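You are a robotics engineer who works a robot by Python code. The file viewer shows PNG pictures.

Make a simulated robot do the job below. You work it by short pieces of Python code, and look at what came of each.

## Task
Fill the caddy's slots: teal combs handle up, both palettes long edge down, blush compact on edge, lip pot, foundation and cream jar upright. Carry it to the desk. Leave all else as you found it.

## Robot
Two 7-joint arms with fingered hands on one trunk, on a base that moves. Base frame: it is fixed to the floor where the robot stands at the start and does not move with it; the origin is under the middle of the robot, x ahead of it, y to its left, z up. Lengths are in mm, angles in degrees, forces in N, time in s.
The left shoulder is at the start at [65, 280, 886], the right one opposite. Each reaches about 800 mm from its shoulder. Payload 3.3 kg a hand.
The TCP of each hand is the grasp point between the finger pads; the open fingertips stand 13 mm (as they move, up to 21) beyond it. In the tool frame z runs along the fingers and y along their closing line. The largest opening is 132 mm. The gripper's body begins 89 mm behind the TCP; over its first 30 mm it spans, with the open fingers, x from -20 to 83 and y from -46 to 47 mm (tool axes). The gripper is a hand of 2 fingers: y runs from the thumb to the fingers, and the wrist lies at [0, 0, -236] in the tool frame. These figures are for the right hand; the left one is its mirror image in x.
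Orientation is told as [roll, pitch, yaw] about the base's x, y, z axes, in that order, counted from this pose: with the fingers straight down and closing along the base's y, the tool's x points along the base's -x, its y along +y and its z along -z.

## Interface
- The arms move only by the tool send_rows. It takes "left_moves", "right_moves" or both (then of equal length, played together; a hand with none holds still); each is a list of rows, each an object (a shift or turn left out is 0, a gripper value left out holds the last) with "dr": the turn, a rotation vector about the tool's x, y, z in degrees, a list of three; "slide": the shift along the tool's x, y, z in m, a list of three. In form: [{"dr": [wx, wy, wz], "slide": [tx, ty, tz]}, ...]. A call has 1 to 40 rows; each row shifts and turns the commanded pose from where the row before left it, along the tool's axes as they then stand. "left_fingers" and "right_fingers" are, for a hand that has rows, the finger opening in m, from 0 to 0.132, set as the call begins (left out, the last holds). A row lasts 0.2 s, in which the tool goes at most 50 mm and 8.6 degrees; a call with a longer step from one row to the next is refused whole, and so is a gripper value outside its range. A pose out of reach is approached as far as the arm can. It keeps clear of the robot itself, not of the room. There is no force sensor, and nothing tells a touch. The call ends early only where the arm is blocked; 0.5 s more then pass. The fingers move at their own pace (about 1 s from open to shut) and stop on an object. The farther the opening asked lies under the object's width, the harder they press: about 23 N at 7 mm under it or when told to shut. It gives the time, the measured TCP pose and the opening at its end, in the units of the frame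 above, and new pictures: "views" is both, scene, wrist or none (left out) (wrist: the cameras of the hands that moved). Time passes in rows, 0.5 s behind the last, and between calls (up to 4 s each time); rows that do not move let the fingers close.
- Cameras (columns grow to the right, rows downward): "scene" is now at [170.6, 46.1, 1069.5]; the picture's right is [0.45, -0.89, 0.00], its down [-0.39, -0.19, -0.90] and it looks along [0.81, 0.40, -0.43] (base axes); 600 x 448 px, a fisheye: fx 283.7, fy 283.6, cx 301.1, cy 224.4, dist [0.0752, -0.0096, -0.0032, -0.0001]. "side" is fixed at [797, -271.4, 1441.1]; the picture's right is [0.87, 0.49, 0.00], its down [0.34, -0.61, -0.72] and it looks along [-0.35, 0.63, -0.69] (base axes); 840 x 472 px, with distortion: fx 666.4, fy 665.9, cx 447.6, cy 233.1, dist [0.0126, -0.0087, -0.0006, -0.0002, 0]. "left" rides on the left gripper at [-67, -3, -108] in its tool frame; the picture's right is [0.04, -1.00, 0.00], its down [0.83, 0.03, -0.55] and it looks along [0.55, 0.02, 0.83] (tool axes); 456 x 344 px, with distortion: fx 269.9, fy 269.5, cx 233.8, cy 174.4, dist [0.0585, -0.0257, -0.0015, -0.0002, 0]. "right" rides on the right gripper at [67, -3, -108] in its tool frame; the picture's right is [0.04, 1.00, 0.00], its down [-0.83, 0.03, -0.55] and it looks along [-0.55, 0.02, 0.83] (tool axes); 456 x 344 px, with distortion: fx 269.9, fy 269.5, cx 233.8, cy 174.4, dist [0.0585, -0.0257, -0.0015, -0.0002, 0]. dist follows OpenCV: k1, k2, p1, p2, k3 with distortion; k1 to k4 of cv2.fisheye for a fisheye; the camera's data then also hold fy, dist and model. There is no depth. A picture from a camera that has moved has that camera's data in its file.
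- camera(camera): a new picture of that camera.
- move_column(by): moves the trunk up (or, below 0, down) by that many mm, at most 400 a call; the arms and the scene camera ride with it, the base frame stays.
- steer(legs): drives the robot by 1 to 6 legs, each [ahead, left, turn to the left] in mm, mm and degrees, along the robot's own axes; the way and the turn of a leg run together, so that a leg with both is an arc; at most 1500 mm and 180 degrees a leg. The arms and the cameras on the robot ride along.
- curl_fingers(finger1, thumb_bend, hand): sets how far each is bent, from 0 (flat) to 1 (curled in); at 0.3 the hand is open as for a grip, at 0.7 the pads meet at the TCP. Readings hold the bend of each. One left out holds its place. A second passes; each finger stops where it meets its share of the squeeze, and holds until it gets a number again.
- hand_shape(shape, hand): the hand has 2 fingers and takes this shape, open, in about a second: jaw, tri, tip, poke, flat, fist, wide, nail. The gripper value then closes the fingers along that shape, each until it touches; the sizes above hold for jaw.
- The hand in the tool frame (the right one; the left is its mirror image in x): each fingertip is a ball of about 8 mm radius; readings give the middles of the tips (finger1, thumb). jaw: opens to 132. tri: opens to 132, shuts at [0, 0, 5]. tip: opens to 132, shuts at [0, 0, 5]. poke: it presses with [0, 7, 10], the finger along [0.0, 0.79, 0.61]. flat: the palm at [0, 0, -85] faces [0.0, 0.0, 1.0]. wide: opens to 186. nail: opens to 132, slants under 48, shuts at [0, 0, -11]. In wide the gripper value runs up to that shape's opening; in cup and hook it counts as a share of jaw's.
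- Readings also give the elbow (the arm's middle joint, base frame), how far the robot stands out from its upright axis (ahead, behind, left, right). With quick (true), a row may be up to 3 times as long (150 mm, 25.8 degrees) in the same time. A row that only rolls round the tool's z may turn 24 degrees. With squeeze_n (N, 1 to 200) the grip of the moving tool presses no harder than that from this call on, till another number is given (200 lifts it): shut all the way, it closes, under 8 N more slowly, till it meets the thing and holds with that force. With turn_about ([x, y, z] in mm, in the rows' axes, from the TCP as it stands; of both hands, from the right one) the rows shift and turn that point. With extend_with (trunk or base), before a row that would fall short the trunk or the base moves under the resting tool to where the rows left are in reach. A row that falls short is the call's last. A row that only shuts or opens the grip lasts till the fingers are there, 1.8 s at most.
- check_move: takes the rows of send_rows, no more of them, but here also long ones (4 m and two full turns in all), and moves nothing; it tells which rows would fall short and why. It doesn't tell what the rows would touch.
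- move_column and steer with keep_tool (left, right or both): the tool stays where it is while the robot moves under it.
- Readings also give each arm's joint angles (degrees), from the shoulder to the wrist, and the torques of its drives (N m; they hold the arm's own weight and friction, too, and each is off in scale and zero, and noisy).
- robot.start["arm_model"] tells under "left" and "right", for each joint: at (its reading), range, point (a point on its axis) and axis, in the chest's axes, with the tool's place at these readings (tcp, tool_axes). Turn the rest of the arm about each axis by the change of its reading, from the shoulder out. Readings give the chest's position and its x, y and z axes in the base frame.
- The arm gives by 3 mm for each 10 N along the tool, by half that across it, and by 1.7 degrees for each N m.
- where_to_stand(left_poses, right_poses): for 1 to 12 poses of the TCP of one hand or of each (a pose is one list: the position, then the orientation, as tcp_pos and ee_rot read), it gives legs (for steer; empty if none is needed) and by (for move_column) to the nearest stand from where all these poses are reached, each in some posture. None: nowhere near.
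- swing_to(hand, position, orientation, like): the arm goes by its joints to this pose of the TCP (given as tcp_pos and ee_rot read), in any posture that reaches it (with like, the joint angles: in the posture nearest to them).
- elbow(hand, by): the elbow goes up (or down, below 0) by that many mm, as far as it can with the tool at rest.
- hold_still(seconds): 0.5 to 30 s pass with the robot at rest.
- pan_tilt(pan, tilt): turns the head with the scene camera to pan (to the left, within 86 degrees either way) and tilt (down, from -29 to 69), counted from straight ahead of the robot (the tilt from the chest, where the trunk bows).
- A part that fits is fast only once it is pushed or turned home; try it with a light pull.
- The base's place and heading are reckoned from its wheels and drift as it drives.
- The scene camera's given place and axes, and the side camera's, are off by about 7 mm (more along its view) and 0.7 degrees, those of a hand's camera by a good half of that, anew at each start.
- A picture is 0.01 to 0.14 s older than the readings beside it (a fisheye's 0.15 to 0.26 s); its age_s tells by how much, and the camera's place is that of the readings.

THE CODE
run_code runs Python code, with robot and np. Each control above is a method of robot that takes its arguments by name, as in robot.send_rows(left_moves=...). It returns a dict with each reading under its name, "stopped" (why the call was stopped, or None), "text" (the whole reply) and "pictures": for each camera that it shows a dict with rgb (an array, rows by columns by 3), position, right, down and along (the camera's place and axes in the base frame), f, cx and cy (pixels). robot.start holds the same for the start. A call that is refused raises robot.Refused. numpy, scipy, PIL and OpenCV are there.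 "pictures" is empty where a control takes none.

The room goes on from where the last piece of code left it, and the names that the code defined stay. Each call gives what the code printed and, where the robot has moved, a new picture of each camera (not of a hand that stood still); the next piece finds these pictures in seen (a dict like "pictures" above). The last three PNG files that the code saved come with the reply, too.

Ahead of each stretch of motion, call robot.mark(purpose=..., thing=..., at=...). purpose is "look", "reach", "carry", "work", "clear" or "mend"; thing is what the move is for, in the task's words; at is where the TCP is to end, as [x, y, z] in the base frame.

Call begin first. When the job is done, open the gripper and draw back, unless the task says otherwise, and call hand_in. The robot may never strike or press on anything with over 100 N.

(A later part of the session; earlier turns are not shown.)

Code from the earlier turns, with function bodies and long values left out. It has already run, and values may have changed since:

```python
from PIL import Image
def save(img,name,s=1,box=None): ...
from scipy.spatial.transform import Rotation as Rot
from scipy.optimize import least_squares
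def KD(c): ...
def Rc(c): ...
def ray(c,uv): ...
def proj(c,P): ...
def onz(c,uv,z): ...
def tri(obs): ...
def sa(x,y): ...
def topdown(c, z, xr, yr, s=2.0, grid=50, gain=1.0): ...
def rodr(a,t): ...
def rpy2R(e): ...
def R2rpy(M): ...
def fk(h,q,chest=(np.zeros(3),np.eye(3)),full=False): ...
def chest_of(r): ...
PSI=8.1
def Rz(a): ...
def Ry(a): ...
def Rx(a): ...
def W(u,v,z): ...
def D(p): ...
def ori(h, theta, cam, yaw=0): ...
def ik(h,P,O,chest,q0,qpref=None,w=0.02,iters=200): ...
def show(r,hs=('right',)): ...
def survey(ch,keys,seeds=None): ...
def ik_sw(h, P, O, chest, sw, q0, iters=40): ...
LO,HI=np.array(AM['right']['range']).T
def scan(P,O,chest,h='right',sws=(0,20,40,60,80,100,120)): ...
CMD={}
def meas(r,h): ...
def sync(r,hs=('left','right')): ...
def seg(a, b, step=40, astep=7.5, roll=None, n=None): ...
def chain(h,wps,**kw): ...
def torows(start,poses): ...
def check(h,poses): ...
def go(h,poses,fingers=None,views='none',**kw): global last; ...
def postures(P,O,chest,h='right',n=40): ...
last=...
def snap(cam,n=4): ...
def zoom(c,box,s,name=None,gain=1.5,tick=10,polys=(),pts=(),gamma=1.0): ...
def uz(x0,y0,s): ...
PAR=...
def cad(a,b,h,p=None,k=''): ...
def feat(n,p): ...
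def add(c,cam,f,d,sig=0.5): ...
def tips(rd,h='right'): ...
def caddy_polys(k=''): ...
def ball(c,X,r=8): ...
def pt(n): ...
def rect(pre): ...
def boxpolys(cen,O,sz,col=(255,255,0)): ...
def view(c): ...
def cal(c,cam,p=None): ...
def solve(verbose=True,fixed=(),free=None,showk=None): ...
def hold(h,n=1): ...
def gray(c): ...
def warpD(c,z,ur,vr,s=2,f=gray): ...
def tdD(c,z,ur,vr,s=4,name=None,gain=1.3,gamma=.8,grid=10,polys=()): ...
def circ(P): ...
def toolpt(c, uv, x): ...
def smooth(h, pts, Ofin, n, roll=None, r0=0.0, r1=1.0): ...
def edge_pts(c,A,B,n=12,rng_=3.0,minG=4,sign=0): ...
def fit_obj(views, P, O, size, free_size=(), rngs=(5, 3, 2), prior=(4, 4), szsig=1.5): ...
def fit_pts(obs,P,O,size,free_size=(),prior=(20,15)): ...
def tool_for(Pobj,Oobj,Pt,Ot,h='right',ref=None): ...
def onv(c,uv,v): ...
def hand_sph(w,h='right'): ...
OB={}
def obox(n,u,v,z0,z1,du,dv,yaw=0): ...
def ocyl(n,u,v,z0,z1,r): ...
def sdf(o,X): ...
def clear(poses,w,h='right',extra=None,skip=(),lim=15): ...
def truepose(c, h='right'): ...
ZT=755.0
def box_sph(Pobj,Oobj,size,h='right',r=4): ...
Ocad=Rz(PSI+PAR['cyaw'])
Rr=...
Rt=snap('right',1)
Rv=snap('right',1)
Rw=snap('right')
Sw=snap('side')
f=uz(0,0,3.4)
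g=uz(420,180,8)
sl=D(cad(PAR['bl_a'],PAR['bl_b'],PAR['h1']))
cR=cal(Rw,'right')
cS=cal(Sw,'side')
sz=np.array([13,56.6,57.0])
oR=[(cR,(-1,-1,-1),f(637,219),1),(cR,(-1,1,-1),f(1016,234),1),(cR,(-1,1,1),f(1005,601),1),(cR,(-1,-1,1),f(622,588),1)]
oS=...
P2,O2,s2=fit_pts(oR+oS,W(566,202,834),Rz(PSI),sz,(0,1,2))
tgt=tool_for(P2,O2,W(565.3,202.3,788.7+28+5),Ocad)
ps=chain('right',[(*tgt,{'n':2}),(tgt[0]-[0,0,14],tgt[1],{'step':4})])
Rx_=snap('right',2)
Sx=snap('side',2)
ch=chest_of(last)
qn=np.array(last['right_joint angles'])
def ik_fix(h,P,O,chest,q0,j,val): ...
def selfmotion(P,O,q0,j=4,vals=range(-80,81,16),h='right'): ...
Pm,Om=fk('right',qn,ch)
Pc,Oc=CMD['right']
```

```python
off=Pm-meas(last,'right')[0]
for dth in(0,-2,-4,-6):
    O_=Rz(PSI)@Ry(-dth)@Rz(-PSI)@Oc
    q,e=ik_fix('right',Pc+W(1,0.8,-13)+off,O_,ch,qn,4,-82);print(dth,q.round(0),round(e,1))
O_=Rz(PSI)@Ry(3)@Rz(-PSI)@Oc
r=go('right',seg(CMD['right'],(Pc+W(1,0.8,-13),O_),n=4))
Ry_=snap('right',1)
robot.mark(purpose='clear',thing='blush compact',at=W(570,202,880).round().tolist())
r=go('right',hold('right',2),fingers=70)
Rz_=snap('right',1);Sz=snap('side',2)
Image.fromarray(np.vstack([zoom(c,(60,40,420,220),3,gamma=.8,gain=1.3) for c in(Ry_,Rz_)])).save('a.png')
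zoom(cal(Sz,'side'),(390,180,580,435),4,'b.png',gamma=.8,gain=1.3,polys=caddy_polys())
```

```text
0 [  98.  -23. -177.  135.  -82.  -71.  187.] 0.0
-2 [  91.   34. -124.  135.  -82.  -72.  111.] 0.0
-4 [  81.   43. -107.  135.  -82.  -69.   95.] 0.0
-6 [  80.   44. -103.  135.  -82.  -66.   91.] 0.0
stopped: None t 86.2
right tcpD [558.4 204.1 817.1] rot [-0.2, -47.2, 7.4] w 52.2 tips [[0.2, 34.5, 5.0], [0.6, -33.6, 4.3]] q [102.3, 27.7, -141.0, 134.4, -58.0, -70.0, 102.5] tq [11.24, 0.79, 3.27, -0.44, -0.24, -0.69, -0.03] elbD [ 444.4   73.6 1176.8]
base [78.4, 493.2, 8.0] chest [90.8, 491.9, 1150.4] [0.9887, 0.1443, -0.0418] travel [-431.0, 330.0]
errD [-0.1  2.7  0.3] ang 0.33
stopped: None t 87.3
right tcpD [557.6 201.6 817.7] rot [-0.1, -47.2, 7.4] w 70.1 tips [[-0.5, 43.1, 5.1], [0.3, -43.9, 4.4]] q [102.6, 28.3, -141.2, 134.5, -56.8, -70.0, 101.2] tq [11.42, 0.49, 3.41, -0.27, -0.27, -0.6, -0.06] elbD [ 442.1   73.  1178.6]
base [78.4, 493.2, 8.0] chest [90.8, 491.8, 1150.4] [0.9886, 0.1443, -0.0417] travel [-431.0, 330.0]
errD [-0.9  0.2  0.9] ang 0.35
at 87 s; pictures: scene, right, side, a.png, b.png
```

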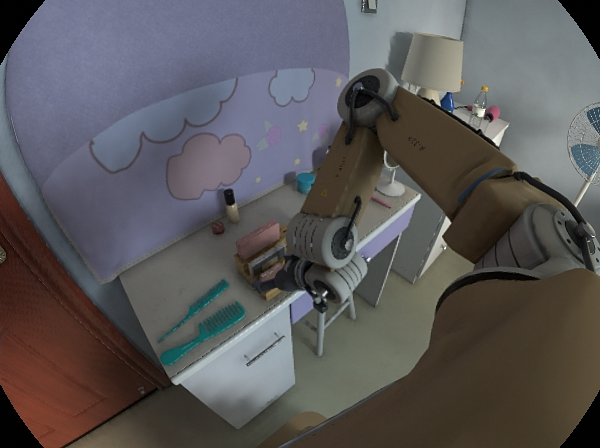

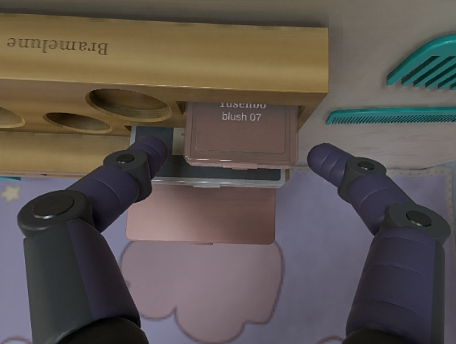

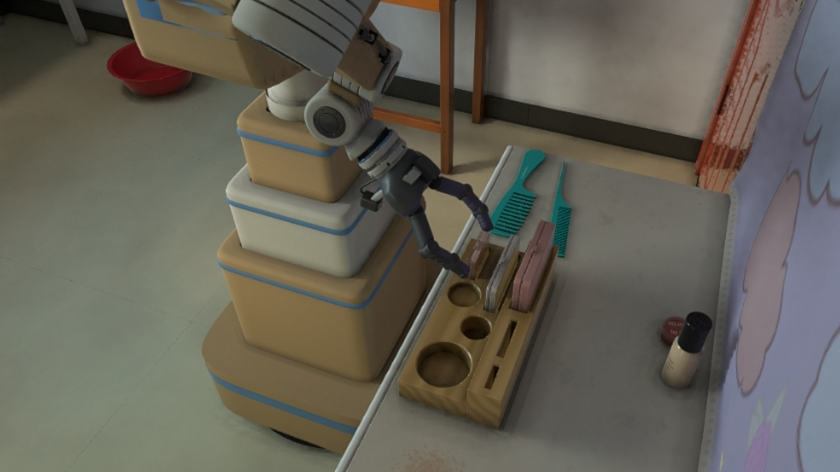

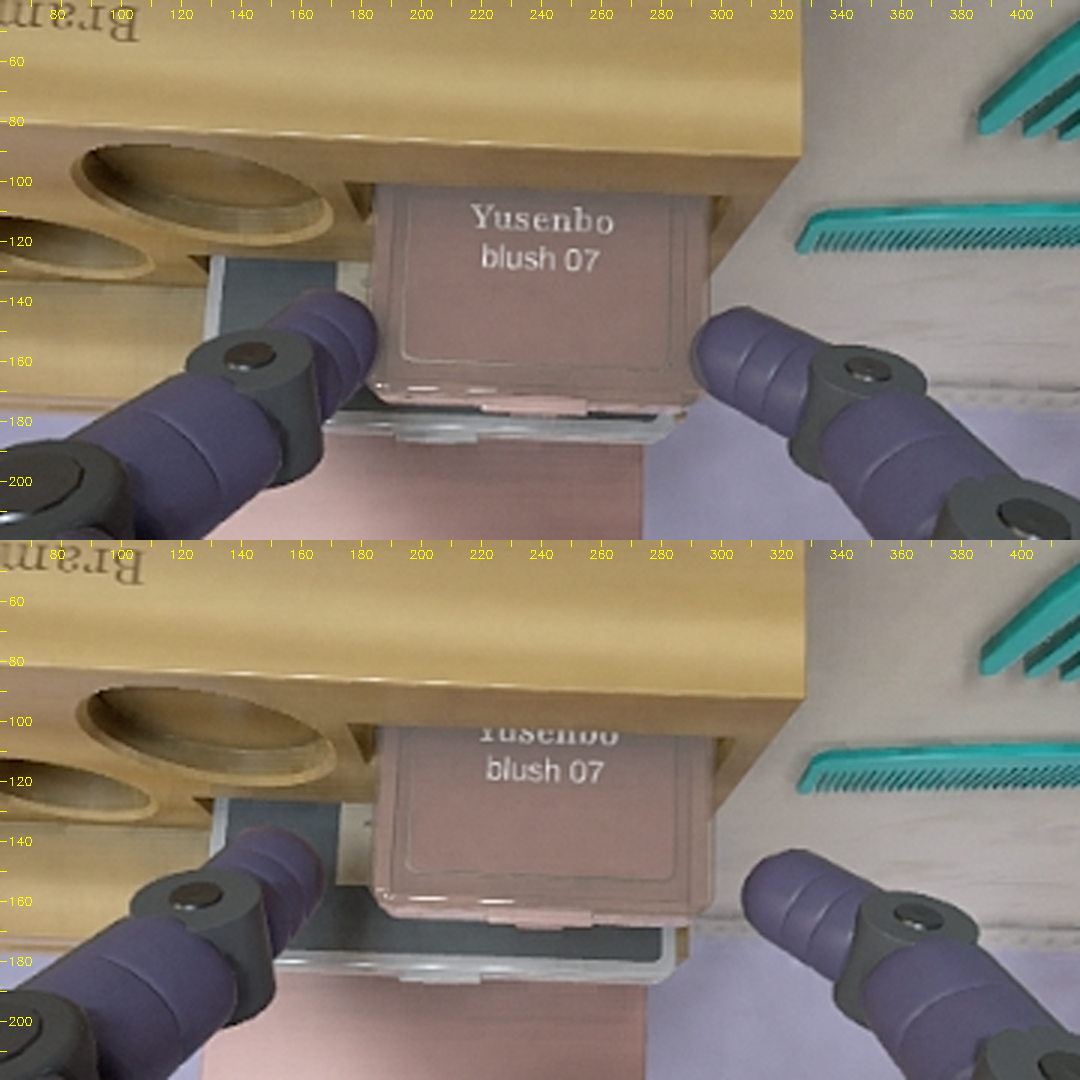

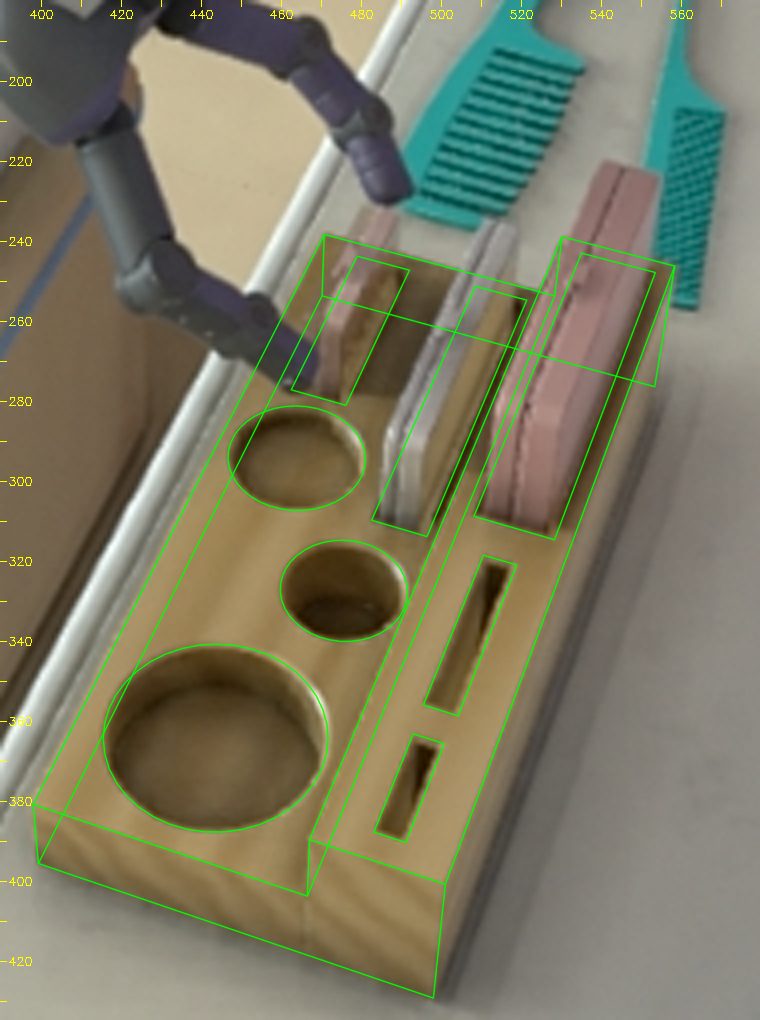

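```python
obox('blush',565.3,202.3,761,818,13,57)
def circle(u,v,z,r,col=(0,255,0)): return ([W(u+r*np.cos(t),v+r*np.sin(t),z) for t in np.linspace(0,2*np.pi,48)],col)
cs=[cal(Rv,'right'),cal(Rt,'right'),cal(Sz,'side'),cal(snap('scene'),'scene')]
Sz=snap('side');cs[2]=cal(Sz,'side')
pl=[circle(822.5,200,775,18.3),circle(822.5,200,755,18.3,(255,255,0)),circle(837,142,755,16.3,(255,255,0)),circle(837,142,820,16.3),circle(837,142,858,13.5)]
a=zoom(cs[0],(290,60,456,180),5,polys=pl,gamma=.8,gain=1.3);b=zoom(cal(Rr,'right'),(270,40,456,160),5,polys=pl,gamma=.8,gain=1.3)
Image.fromarray(np.hstack([a,b])).save('a.png')
a=zoom(cs[2],(645,295,725,400),9,polys=pl,gamma=.8,gain=1.3);b=zoom(cs[3],(200,175,260,245),13.5,polys=pl,gamma=.8,gain=1.2)
Image.fromarray(np.hstack([a,b])).save('b.png')
```

```text
at 87 s; pictures: a.png, b.png
```

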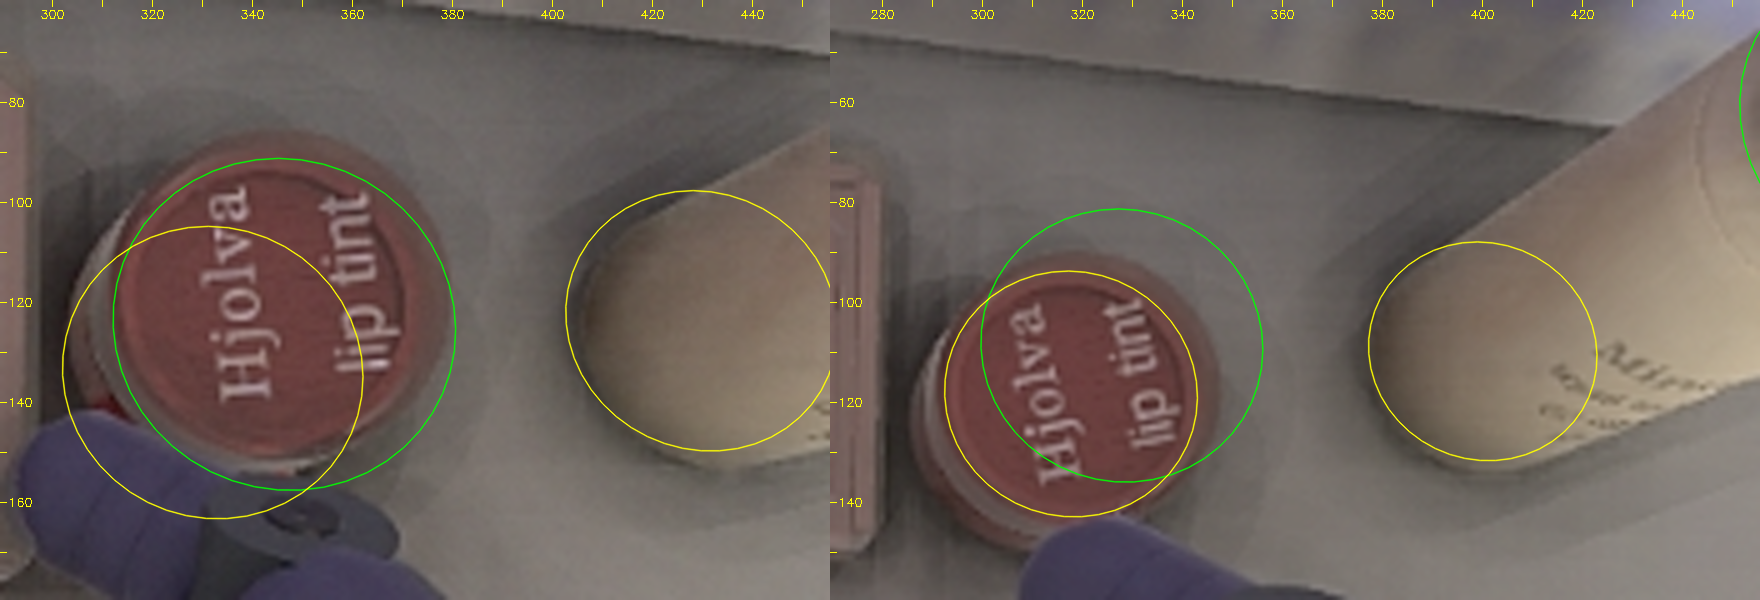

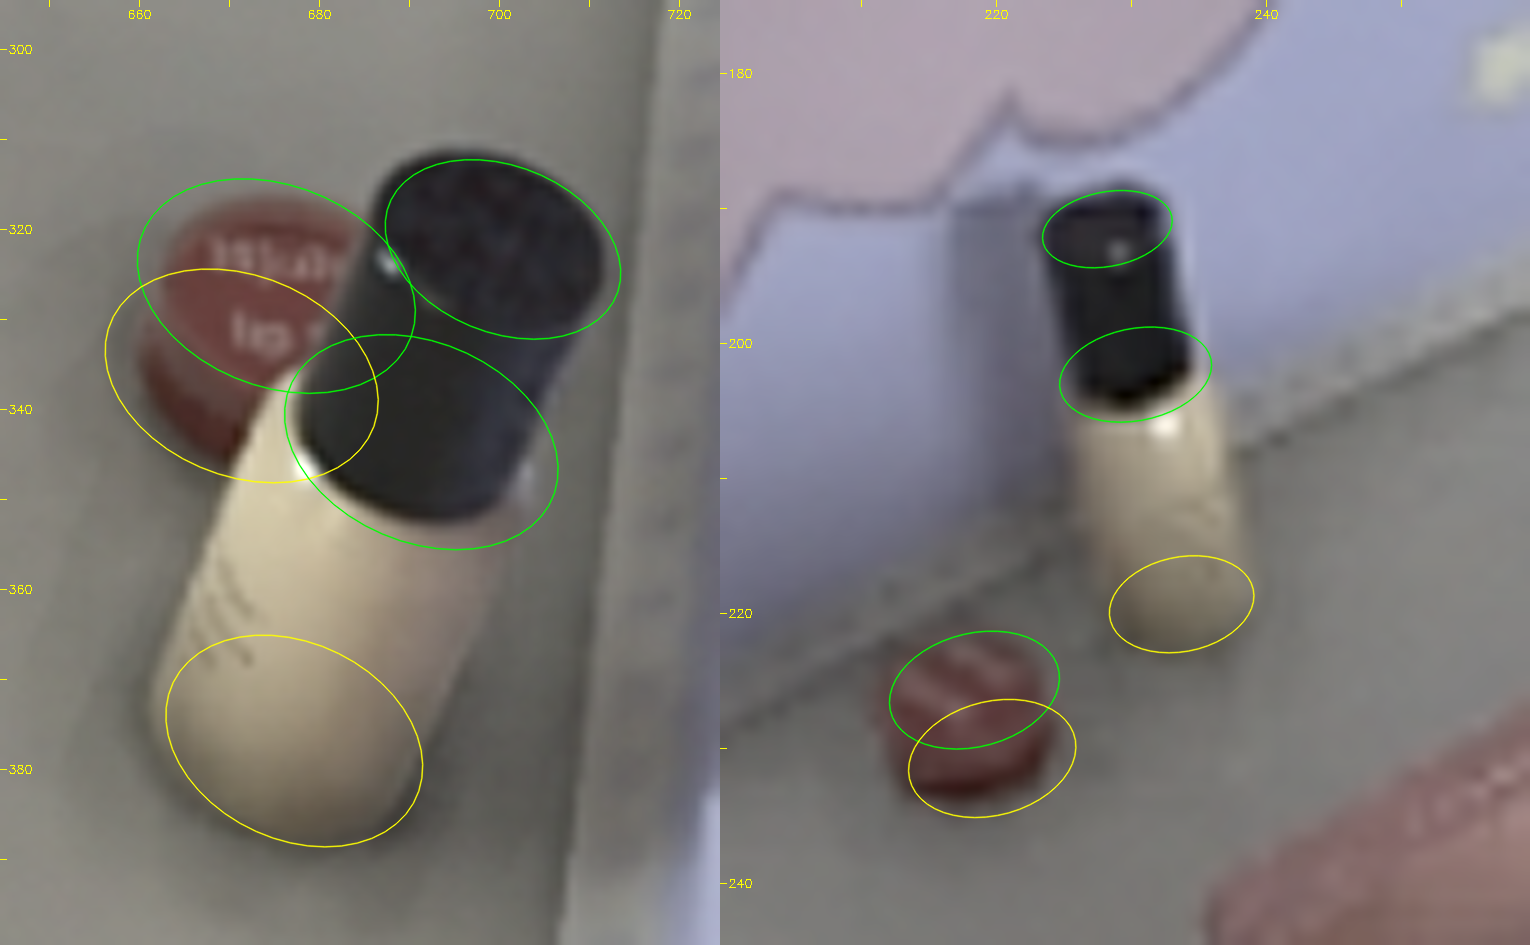

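```python
ocyl('lip',825.5,200.3,ZT,773,18.2);ocyl('found',835.3,142,ZT,821,16.3);ocyl('cap',835.3,142,821,859,13.5)
Ol=ori('right',40,'A',-12)
Pl=W(825.5,200.3,768)-4.5*Ol[:,2]
clear([(Pl,Ol)],50,lim=25)
hl=D(cad(PAR['lip_a'],PAR['lip_b'],PAR['h1']));print(hl)
for yw in(35,42,47,52,58):
    O_=ori('right',40,'A',yw);print(yw,end=' ');clear([(W(hl[0],hl[1],797)-4.5*O_[:,2],O_)],43,lim=15)
ps=smooth('right',[W(562,201,860),W(640,202,900),W(770,208,870),Pl+W(-12,2,40)],Ol,14,r0=0.1,r1=0.9)
clear(ps[:3],70,lim=25);clear(ps[3:],52,lim=25)
Op_=ori('right',40,'A',47)
ps2=seg(ps[-1],(Pl,Ol),n=2)
rr=check('right',ps+ps2)
```

```text
clear {'table': (4.6, 0, [0.0, 33.0, 5.0]), 'cad2': (18.3, 0, [70.0, 0.0, -112.0]), 'found': (6.2, 0, [0.0, -33.0, 5.0]), 'lip': (7.1, 0, [0.0, 33.0, 5.0])}
[567.6 143.8 788.7]
35 clear {'cad1': (0.0, 0, [0.0, 30.0, 5.0]), 'dark': (11.3, 0, [0.0, -30.0, 5.0]), 'blush': (1.7, 0, [0.0, 30.0, 5.0])}
42 clear {'cad1': (0.0, 0, [0.0, 30.0, 5.0]), 'dark': (7.6, 0, [0.0, -30.0, 5.0]), 'blush': (5.3, 0, [0.0, 30.0, 5.0])}
47 clear {'cad1': (0.0, 0, [0.0, 30.0, 5.0]), 'dark': (5.1, 0, [0.0, -30.0, 5.0]), 'blush': (7.9, 0, [0.0, 30.0, 5.0])}
52 clear {'cad1': (0.0, 0, [0.0, 30.0, 5.0]), 'dark': (2.5, 0, [0.0, -30.0, 5.0]), 'blush': (10.4, 0, [0.0, 30.0, 5.0])}
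58 clear {'cad1': (0.0, 0, [0.0, 30.0, 5.0]), 'dark': (-0.3, 0, [0.0, -30.0, 5.0]), 'blush': (13.5, 0, [0.0, 30.0, 5.0])}
max step 27.98934097289373 max turn 1.2135433595991936
clear {'blush': (18.0, 0, [0.0, 43.0, 5.0])}
clear {'cad2': (24.8, 10, [70.0, 0.0, -112.0]), 'pink': (6.0, 9, [70.0, 0.0, -112.0]), 'found': (14.8, 10, [0.0, -34.0, 5.0]), 'cap': (20.9, 10, [0.0, -34.0, 5.0])}
16 every row is in reach
right fingertips at the last pose, as now bent (base frame): [[793.0, 358.0, 767.0], [787.0, 271.0, 767.0]]
at 87 s; pictures: scene, side
```

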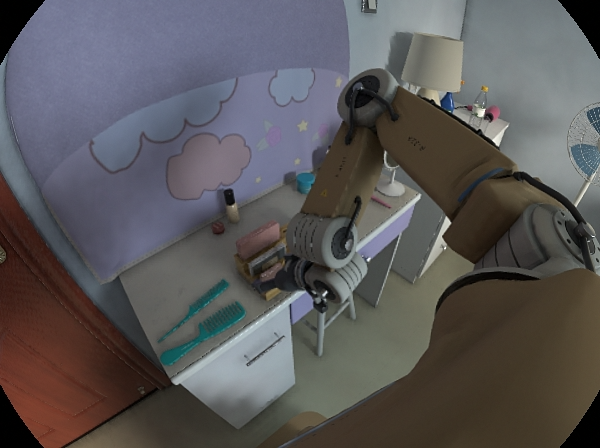

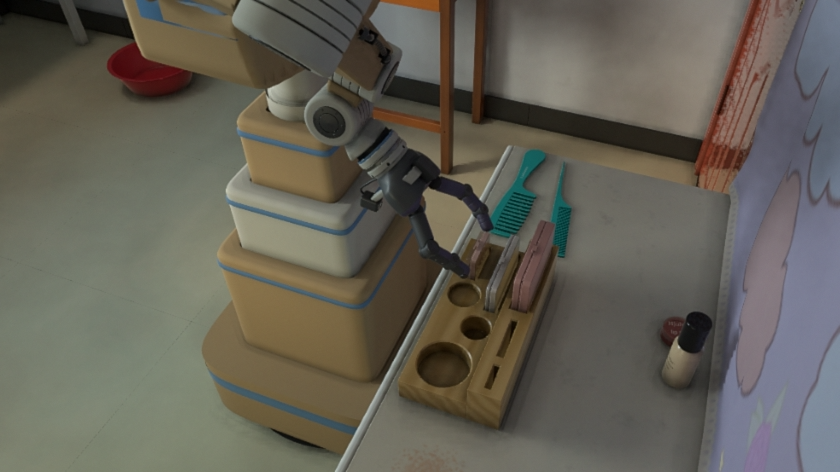

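```python
ps=smooth('right',[W(562,201,860),W(640,202,905),W(785,208,885),Pl+W(-6,1,32)],Ol,14,r0=0.1,r1=0.9)
clear(ps[3:],52,lim=25)
r=go('right',ps[:2])
robot.mark(purpose='reach',thing='lip pot',at=Pl.round().tolist())
r=go('right',ps[2:],fingers=50)
Ra1=snap('right');Sa1=snap('side',2);c=cal(Ra1,'right')
pl=[circle(825.5,200.3,773,18.2),circle(825.5,200.3,755,18.2,(255,255,0)),circle(835.3,142,755,16.3,(255,255,0)),circle(835.3,142,821,16.3),circle(835.3,142,859,13.5)]
zoom(c,(0,0,456,344),3.4,'a.png',gamma=.8,gain=1.3,polys=pl+[ball(c,x) for x in tips(r)])
```

```text
max step 32.525583439621016 max turn 1.2135433595991936
clear {'cad2': (22.9, 10, [70.0, 0.0, -112.0]), 'pink': (16.8, 9, [70.0, 0.0, -112.0]), 'found': (9.9, 10, [0.0, -34.0, 5.0]), 'lip': (23.2, 10, [0.0, 34.0, 5.0]), 'cap': (18.0, 9, [0.0, -34.0, 5.0])}
stopped: None t 88.7
right tcpD [565.8 202.2 866.3] rot [0.1, -47.1, 6.5] w 70.1 tips [[-0.5, 43.1, 5.1], [0.3, -43.9, 4.4]] q [110.6, 28.6, -134.1, 140.9, -73.2, -60.0, 115.3] tq [10.97, 0.74, 4.01, -0.93, -0.35, -0.6, -0.11] elbD [ 435.3   74.5 1211.5]
base [78.4, 493.2, 8.0] chest [92.7, 491.6, 1147.2] [0.9886, 0.1443, -0.0432] travel [-431.0, 330.0]
errD [ 1.3  1.3 -0.1] ang 0.23
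stopped: None t 91.6
right tcpD [817.7 203.1 803.2] rot [0.2, -39.9, -4.1] w 48.8 tips [[0.5, 32.7, 5.5], [0.0, -32.7, 5.3]] q [91.7, 13.2, -123.6, 52.0, -40.0, -14.3, 57.3] tq [17.53, 1.37, 3.76, -3.06, 0.53, -0.5, -0.04] elbD [ 464.7  152.1 1130.9]
base [78.4, 493.2, 8.0] chest [92.6, 492.2, 1147.0] [0.9886, 0.1443, -0.0438] travel [-431.0, 330.0]
errD [ 1.   1.2 -0.2] ang 0.2
at 92 s; pictures: scene, right, side, a.png
```

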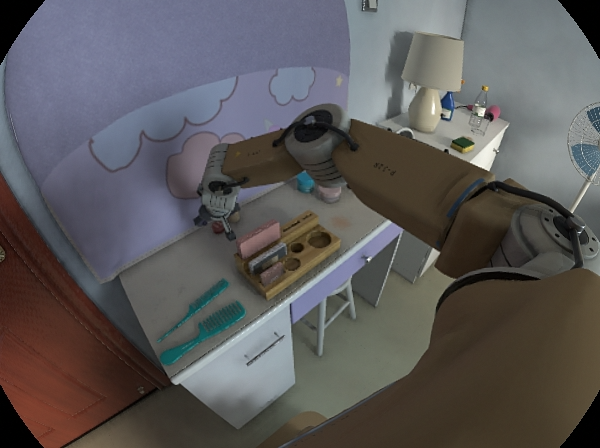

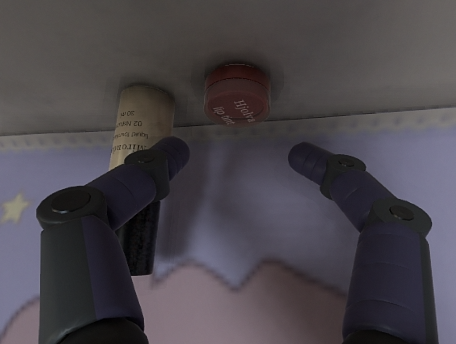

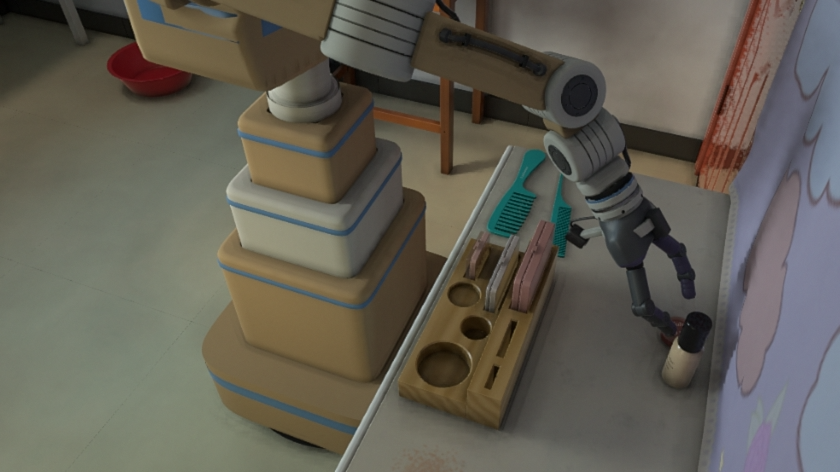

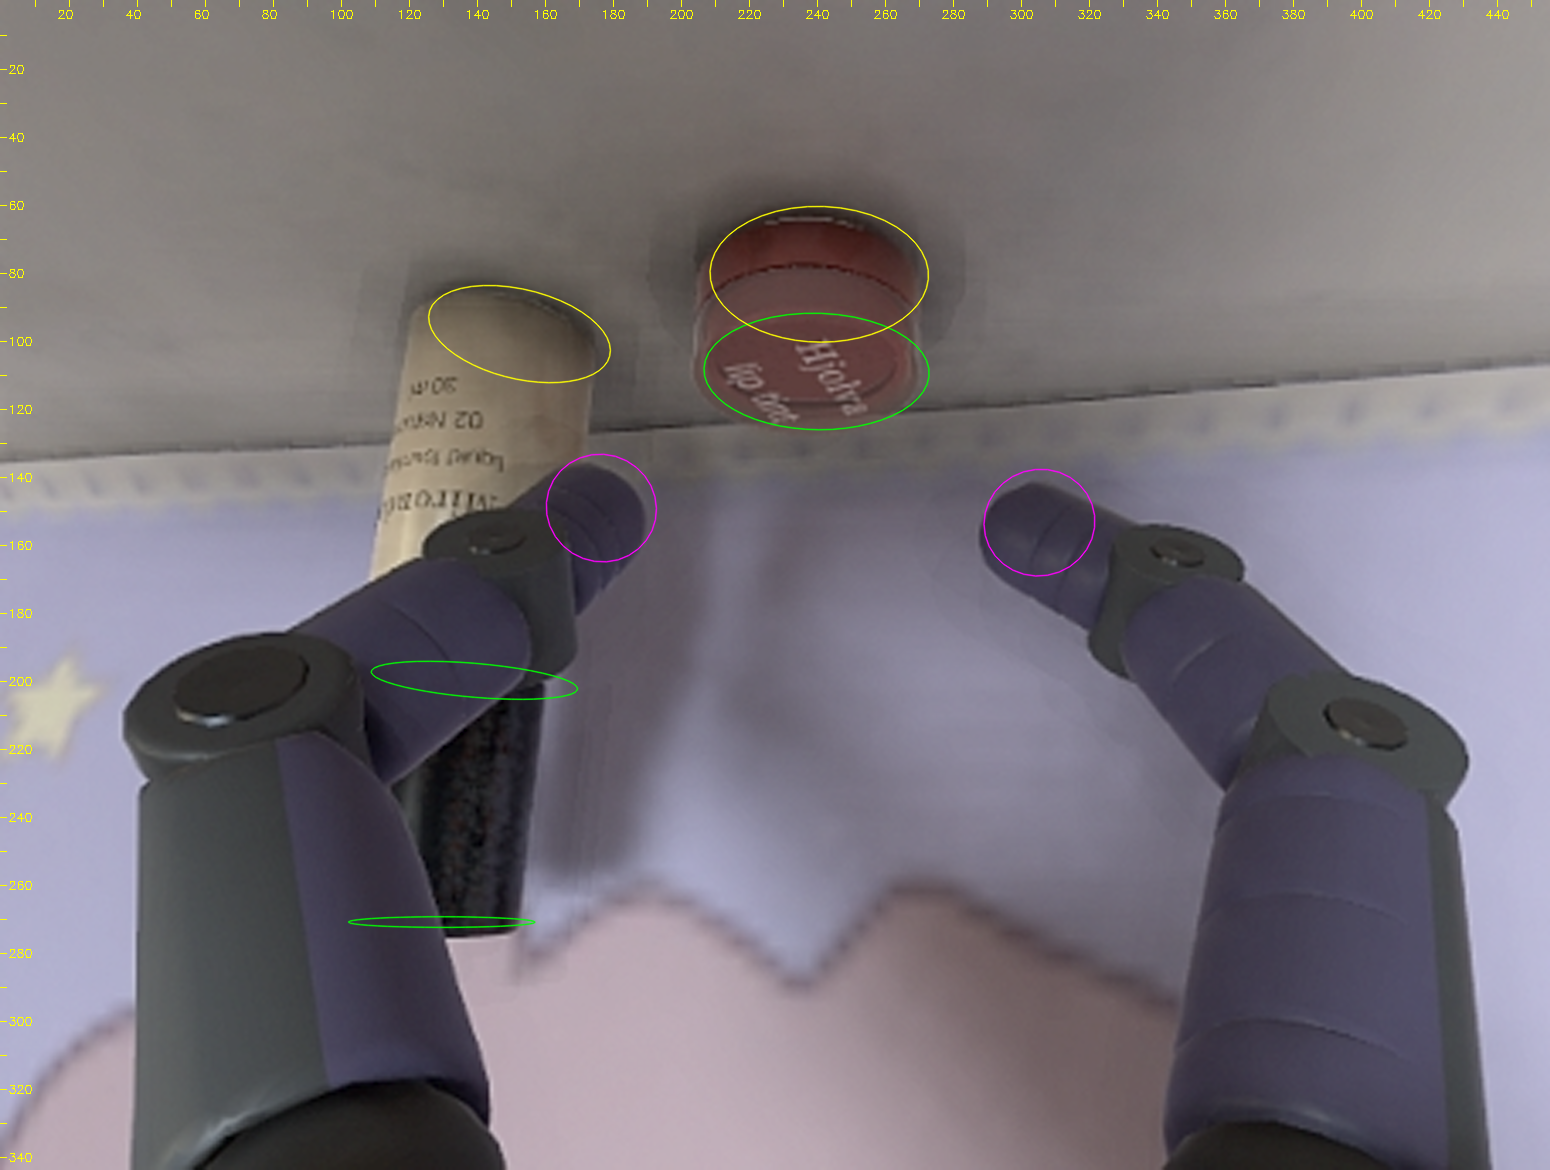

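```python
Pl=W(825.0,199.2,768.3)-4.5*Ol[:,2]
r=go('right',chain('right',[(Pl+[0,0,10],Ol,{'n':2}),(Pl,Ol,{'n':2})]))
Ra2=snap('right',1)
r=go('right',hold('right',3),fingers=26,squeeze_n=14);print([D(x) for x in tips(r)])
Ra3=snap('right',1)
robot.mark(purpose='carry',thing='lip pot',at=W(565,141,800).round().tolist())
r=go('right',chain('right',[(Pl+W(-2,1,20),Ol,{'step':7})]))
Ra4=snap('right',2)
Image.fromarray(np.vstack([zoom(c,(130,80,350,200),4,gamma=.8,gain=1.3) for c in(Ra2,Ra3,Ra4)])).save('a.png')
```

```text
stopped: None t 93.2
right tcpD [824.  201.3 772.5] rot [0.4, -39.9, -4.2] w 48.8 tips [[0.5, 32.7, 5.5], [0.0, -32.7, 5.3]] q [85.9, 10.1, -124.4, 42.7, -35.8, -12.0, 54.4] tq [18.0, 1.46, 3.24, -3.3, 0.57, -0.37, -0.09] elbD [ 465.   168.1 1099.4]
base [78.4, 493.2, 8.0] chest [92.5, 492.3, 1147.0] [0.9886, 0.1443, -0.0437] travel [-431.0, 330.0]
errD [1.8 1.5 0.8] ang 0.33
stopped: None t 94.6
right tcpD [823.9 201.3 772.4] rot [0.3, -39.9, -4.2] w 33.3 tips [[0.0, 23.8, 5.1], [0.8, -24.0, 4.1]] q [85.9, 10.1, -124.4, 42.7, -35.8, -12.0, 54.4] tq [18.23, 0.9, 3.23, -3.38, 0.54, -0.46, -0.08] elbD [ 465.   168.1 1099.4]
base [78.4, 493.2, 8.0] chest [92.5, 492.3, 1147.0] [0.9886, 0.1443, -0.0437] travel [-431.0, 330.0]
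errD [1.7 1.5 0.7] ang 0.27
[array([832.1, 223.9, 768.6]), array([820.8, 177.4, 768.6])]
stopped: None t 95.7
right tcpD [820.6 200.4 790.9] rot [0.3, -40.0, -4.3] w 33.3 tips [[0.0, 23.8, 5.1], [0.8, -24.0, 4.1]] q [89.2, 12.5, -123.1, 48.6, -38.4, -14.0, 55.4] tq [18.35, 0.66, 3.8, -3.56, 0.42, -0.39, -0.1] elbD [ 468.1  154.4 1114.5]
base [78.4, 493.2, 8.0] chest [92.5, 492.2, 1147.0] [0.9886, 0.1443, -0.0436] travel [-431.0, 330.0]
errD [ 0.4 -0.4 -0.8] ang 0.31
at 96 s; pictures: scene, right, side, a.png
```

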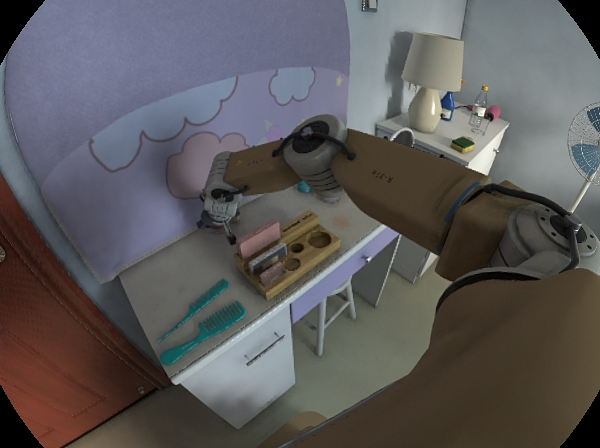

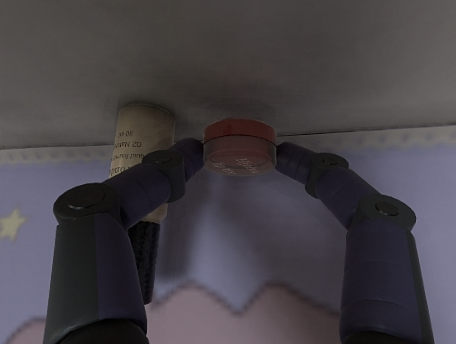

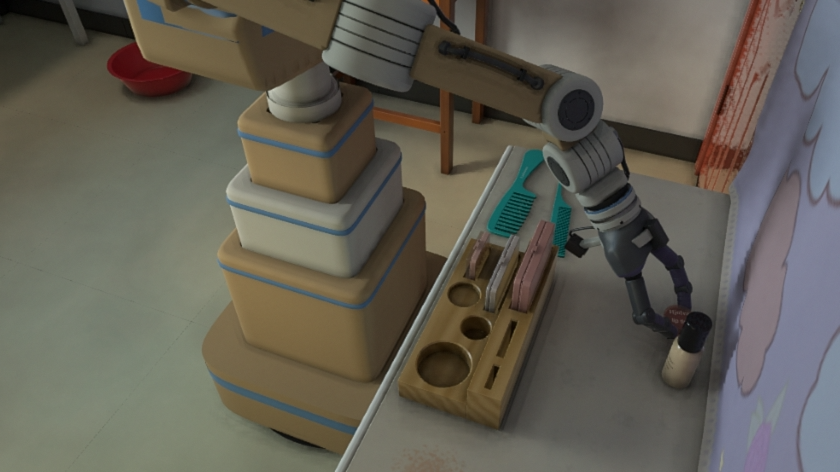

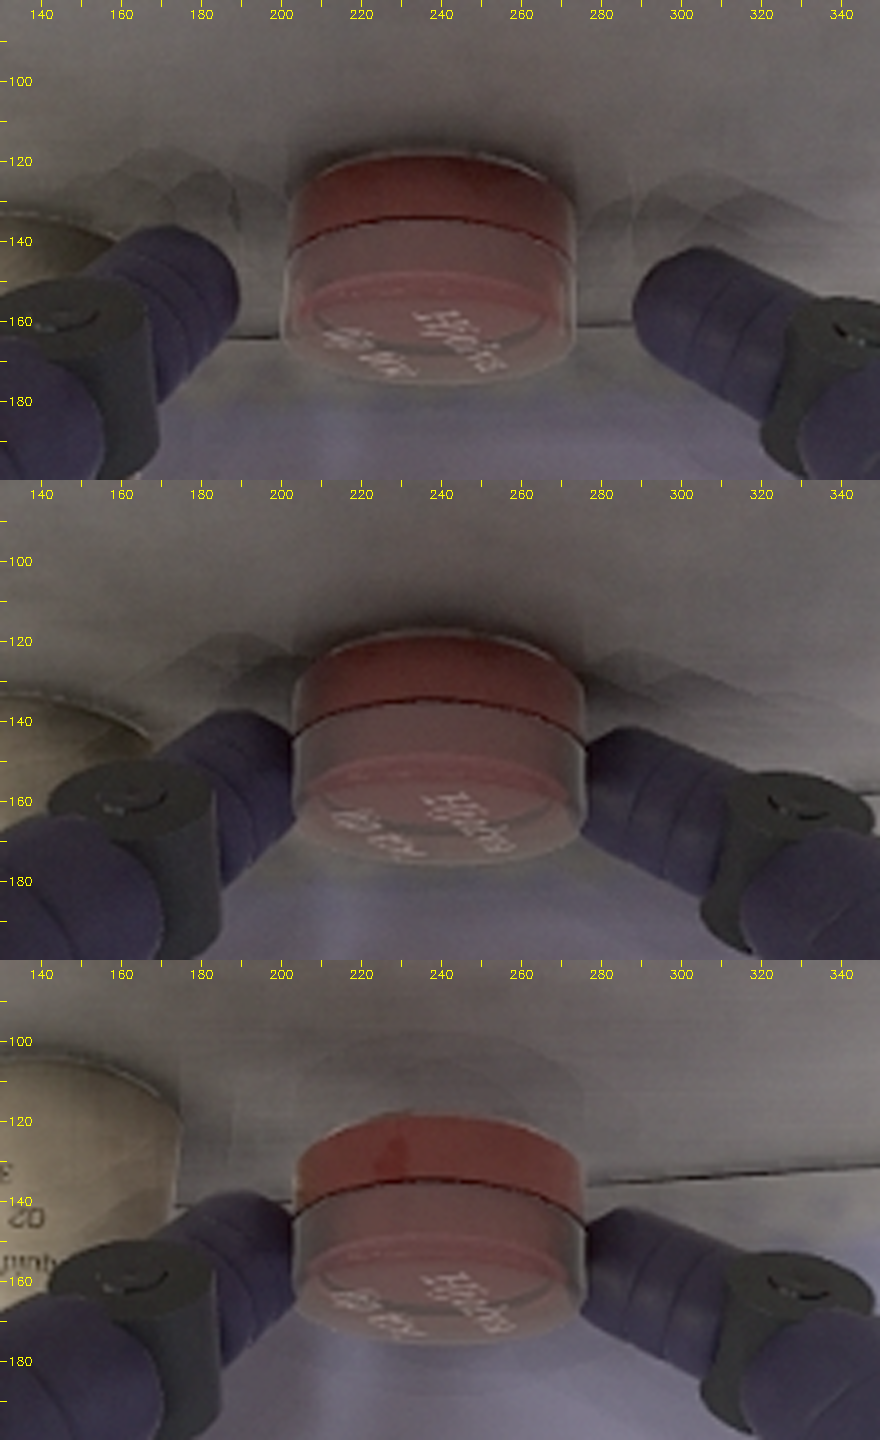

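```python
OB.pop('lip')
Pc,Oc=CMD['right'];ex=np.array([(*(Oc.T@(W(822+13*np.cos(a),200.5+13*np.sin(a),779)-Pc)),5) for a in np.linspace(0,6.28,12)])
Oh=ori('right',40,'A',44);Ph=W(hl[0],hl[1],813)-4.5*Oh[:,2]
ps=smooth('right',[W(805,200,865),W(720,185,908),W(600,150,895),Ph+W(-2,-1,35),Ph],Oh,20,r0=0.2,r1=0.85)
clear(ps,34,extra=ex,lim=25)
rr=check('right',ps+seg(ps[-1],(Ph-[0,0,17],Oh),n=2))
if 'every row' in rr['text']:
    r=go('right',ps)
    Ra5=snap('right');Sa5=snap('side')
    zoom(cal(Ra5,'right'),(60,40,420,240),4.2,'a.png',gamma=.8,gain=1.3)
    zoom(cal(Sa5,'side'),(420,230,520,330),9,'b.png',gamma=.8,gain=1.3)
    zoom(cal(Ra5,'right'),(0,0,456,240),3,'c.png',gamma=.8,gain=1.3,polys=caddy_polys())
```

```text
max step 22.930136265484975 max turn 4.354534407792794
clear {'cad1': (10.1, 19, [-3.0, 3.0, 19.0]), 'pink': (17.1, 13, [-3.0, -5.0, 19.0]), 'found': (13.9, 0, [0.0, -25.0, 5.0]), 'dark': (7.7, 19, [0.0, -25.0, 5.0]), 'blush': (6.4, 19, [0.0, 25.0, 5.0]), 'cap': (17.4, 0, [0.0, -32.0, -7.0])}
22 every row is in reach
right fingertips at the last pose, as now bent (base frame): [[523.0, 238.0, 796.0], [561.0, 208.0, 797.0]]
stopped: None t 101.5
right tcpD [567.1 142.  817.2] rot [0.1, -40.0, 51.9] w 33.2 tips [[0.0, 23.8, 5.1], [0.8, -24.0, 4.1]] q [98.6, 77.3, -123.2, 113.9, -25.1, -1.1, -13.3] tq [7.79, -0.18, 6.19, -0.67, 0.94, -0.04, -0.04] elbD [ 266.   -83.4 1144.3]
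base [78.4, 493.2, 8.0] chest [90.7, 491.4, 1148.5] [0.9886, 0.1444, -0.0423] travel [-431.0, 330.0]
errD [1.5 0.3 0.8] ang 0.16
at 102 s; pictures: scene, right, side, a.png, b.png, c.png
```

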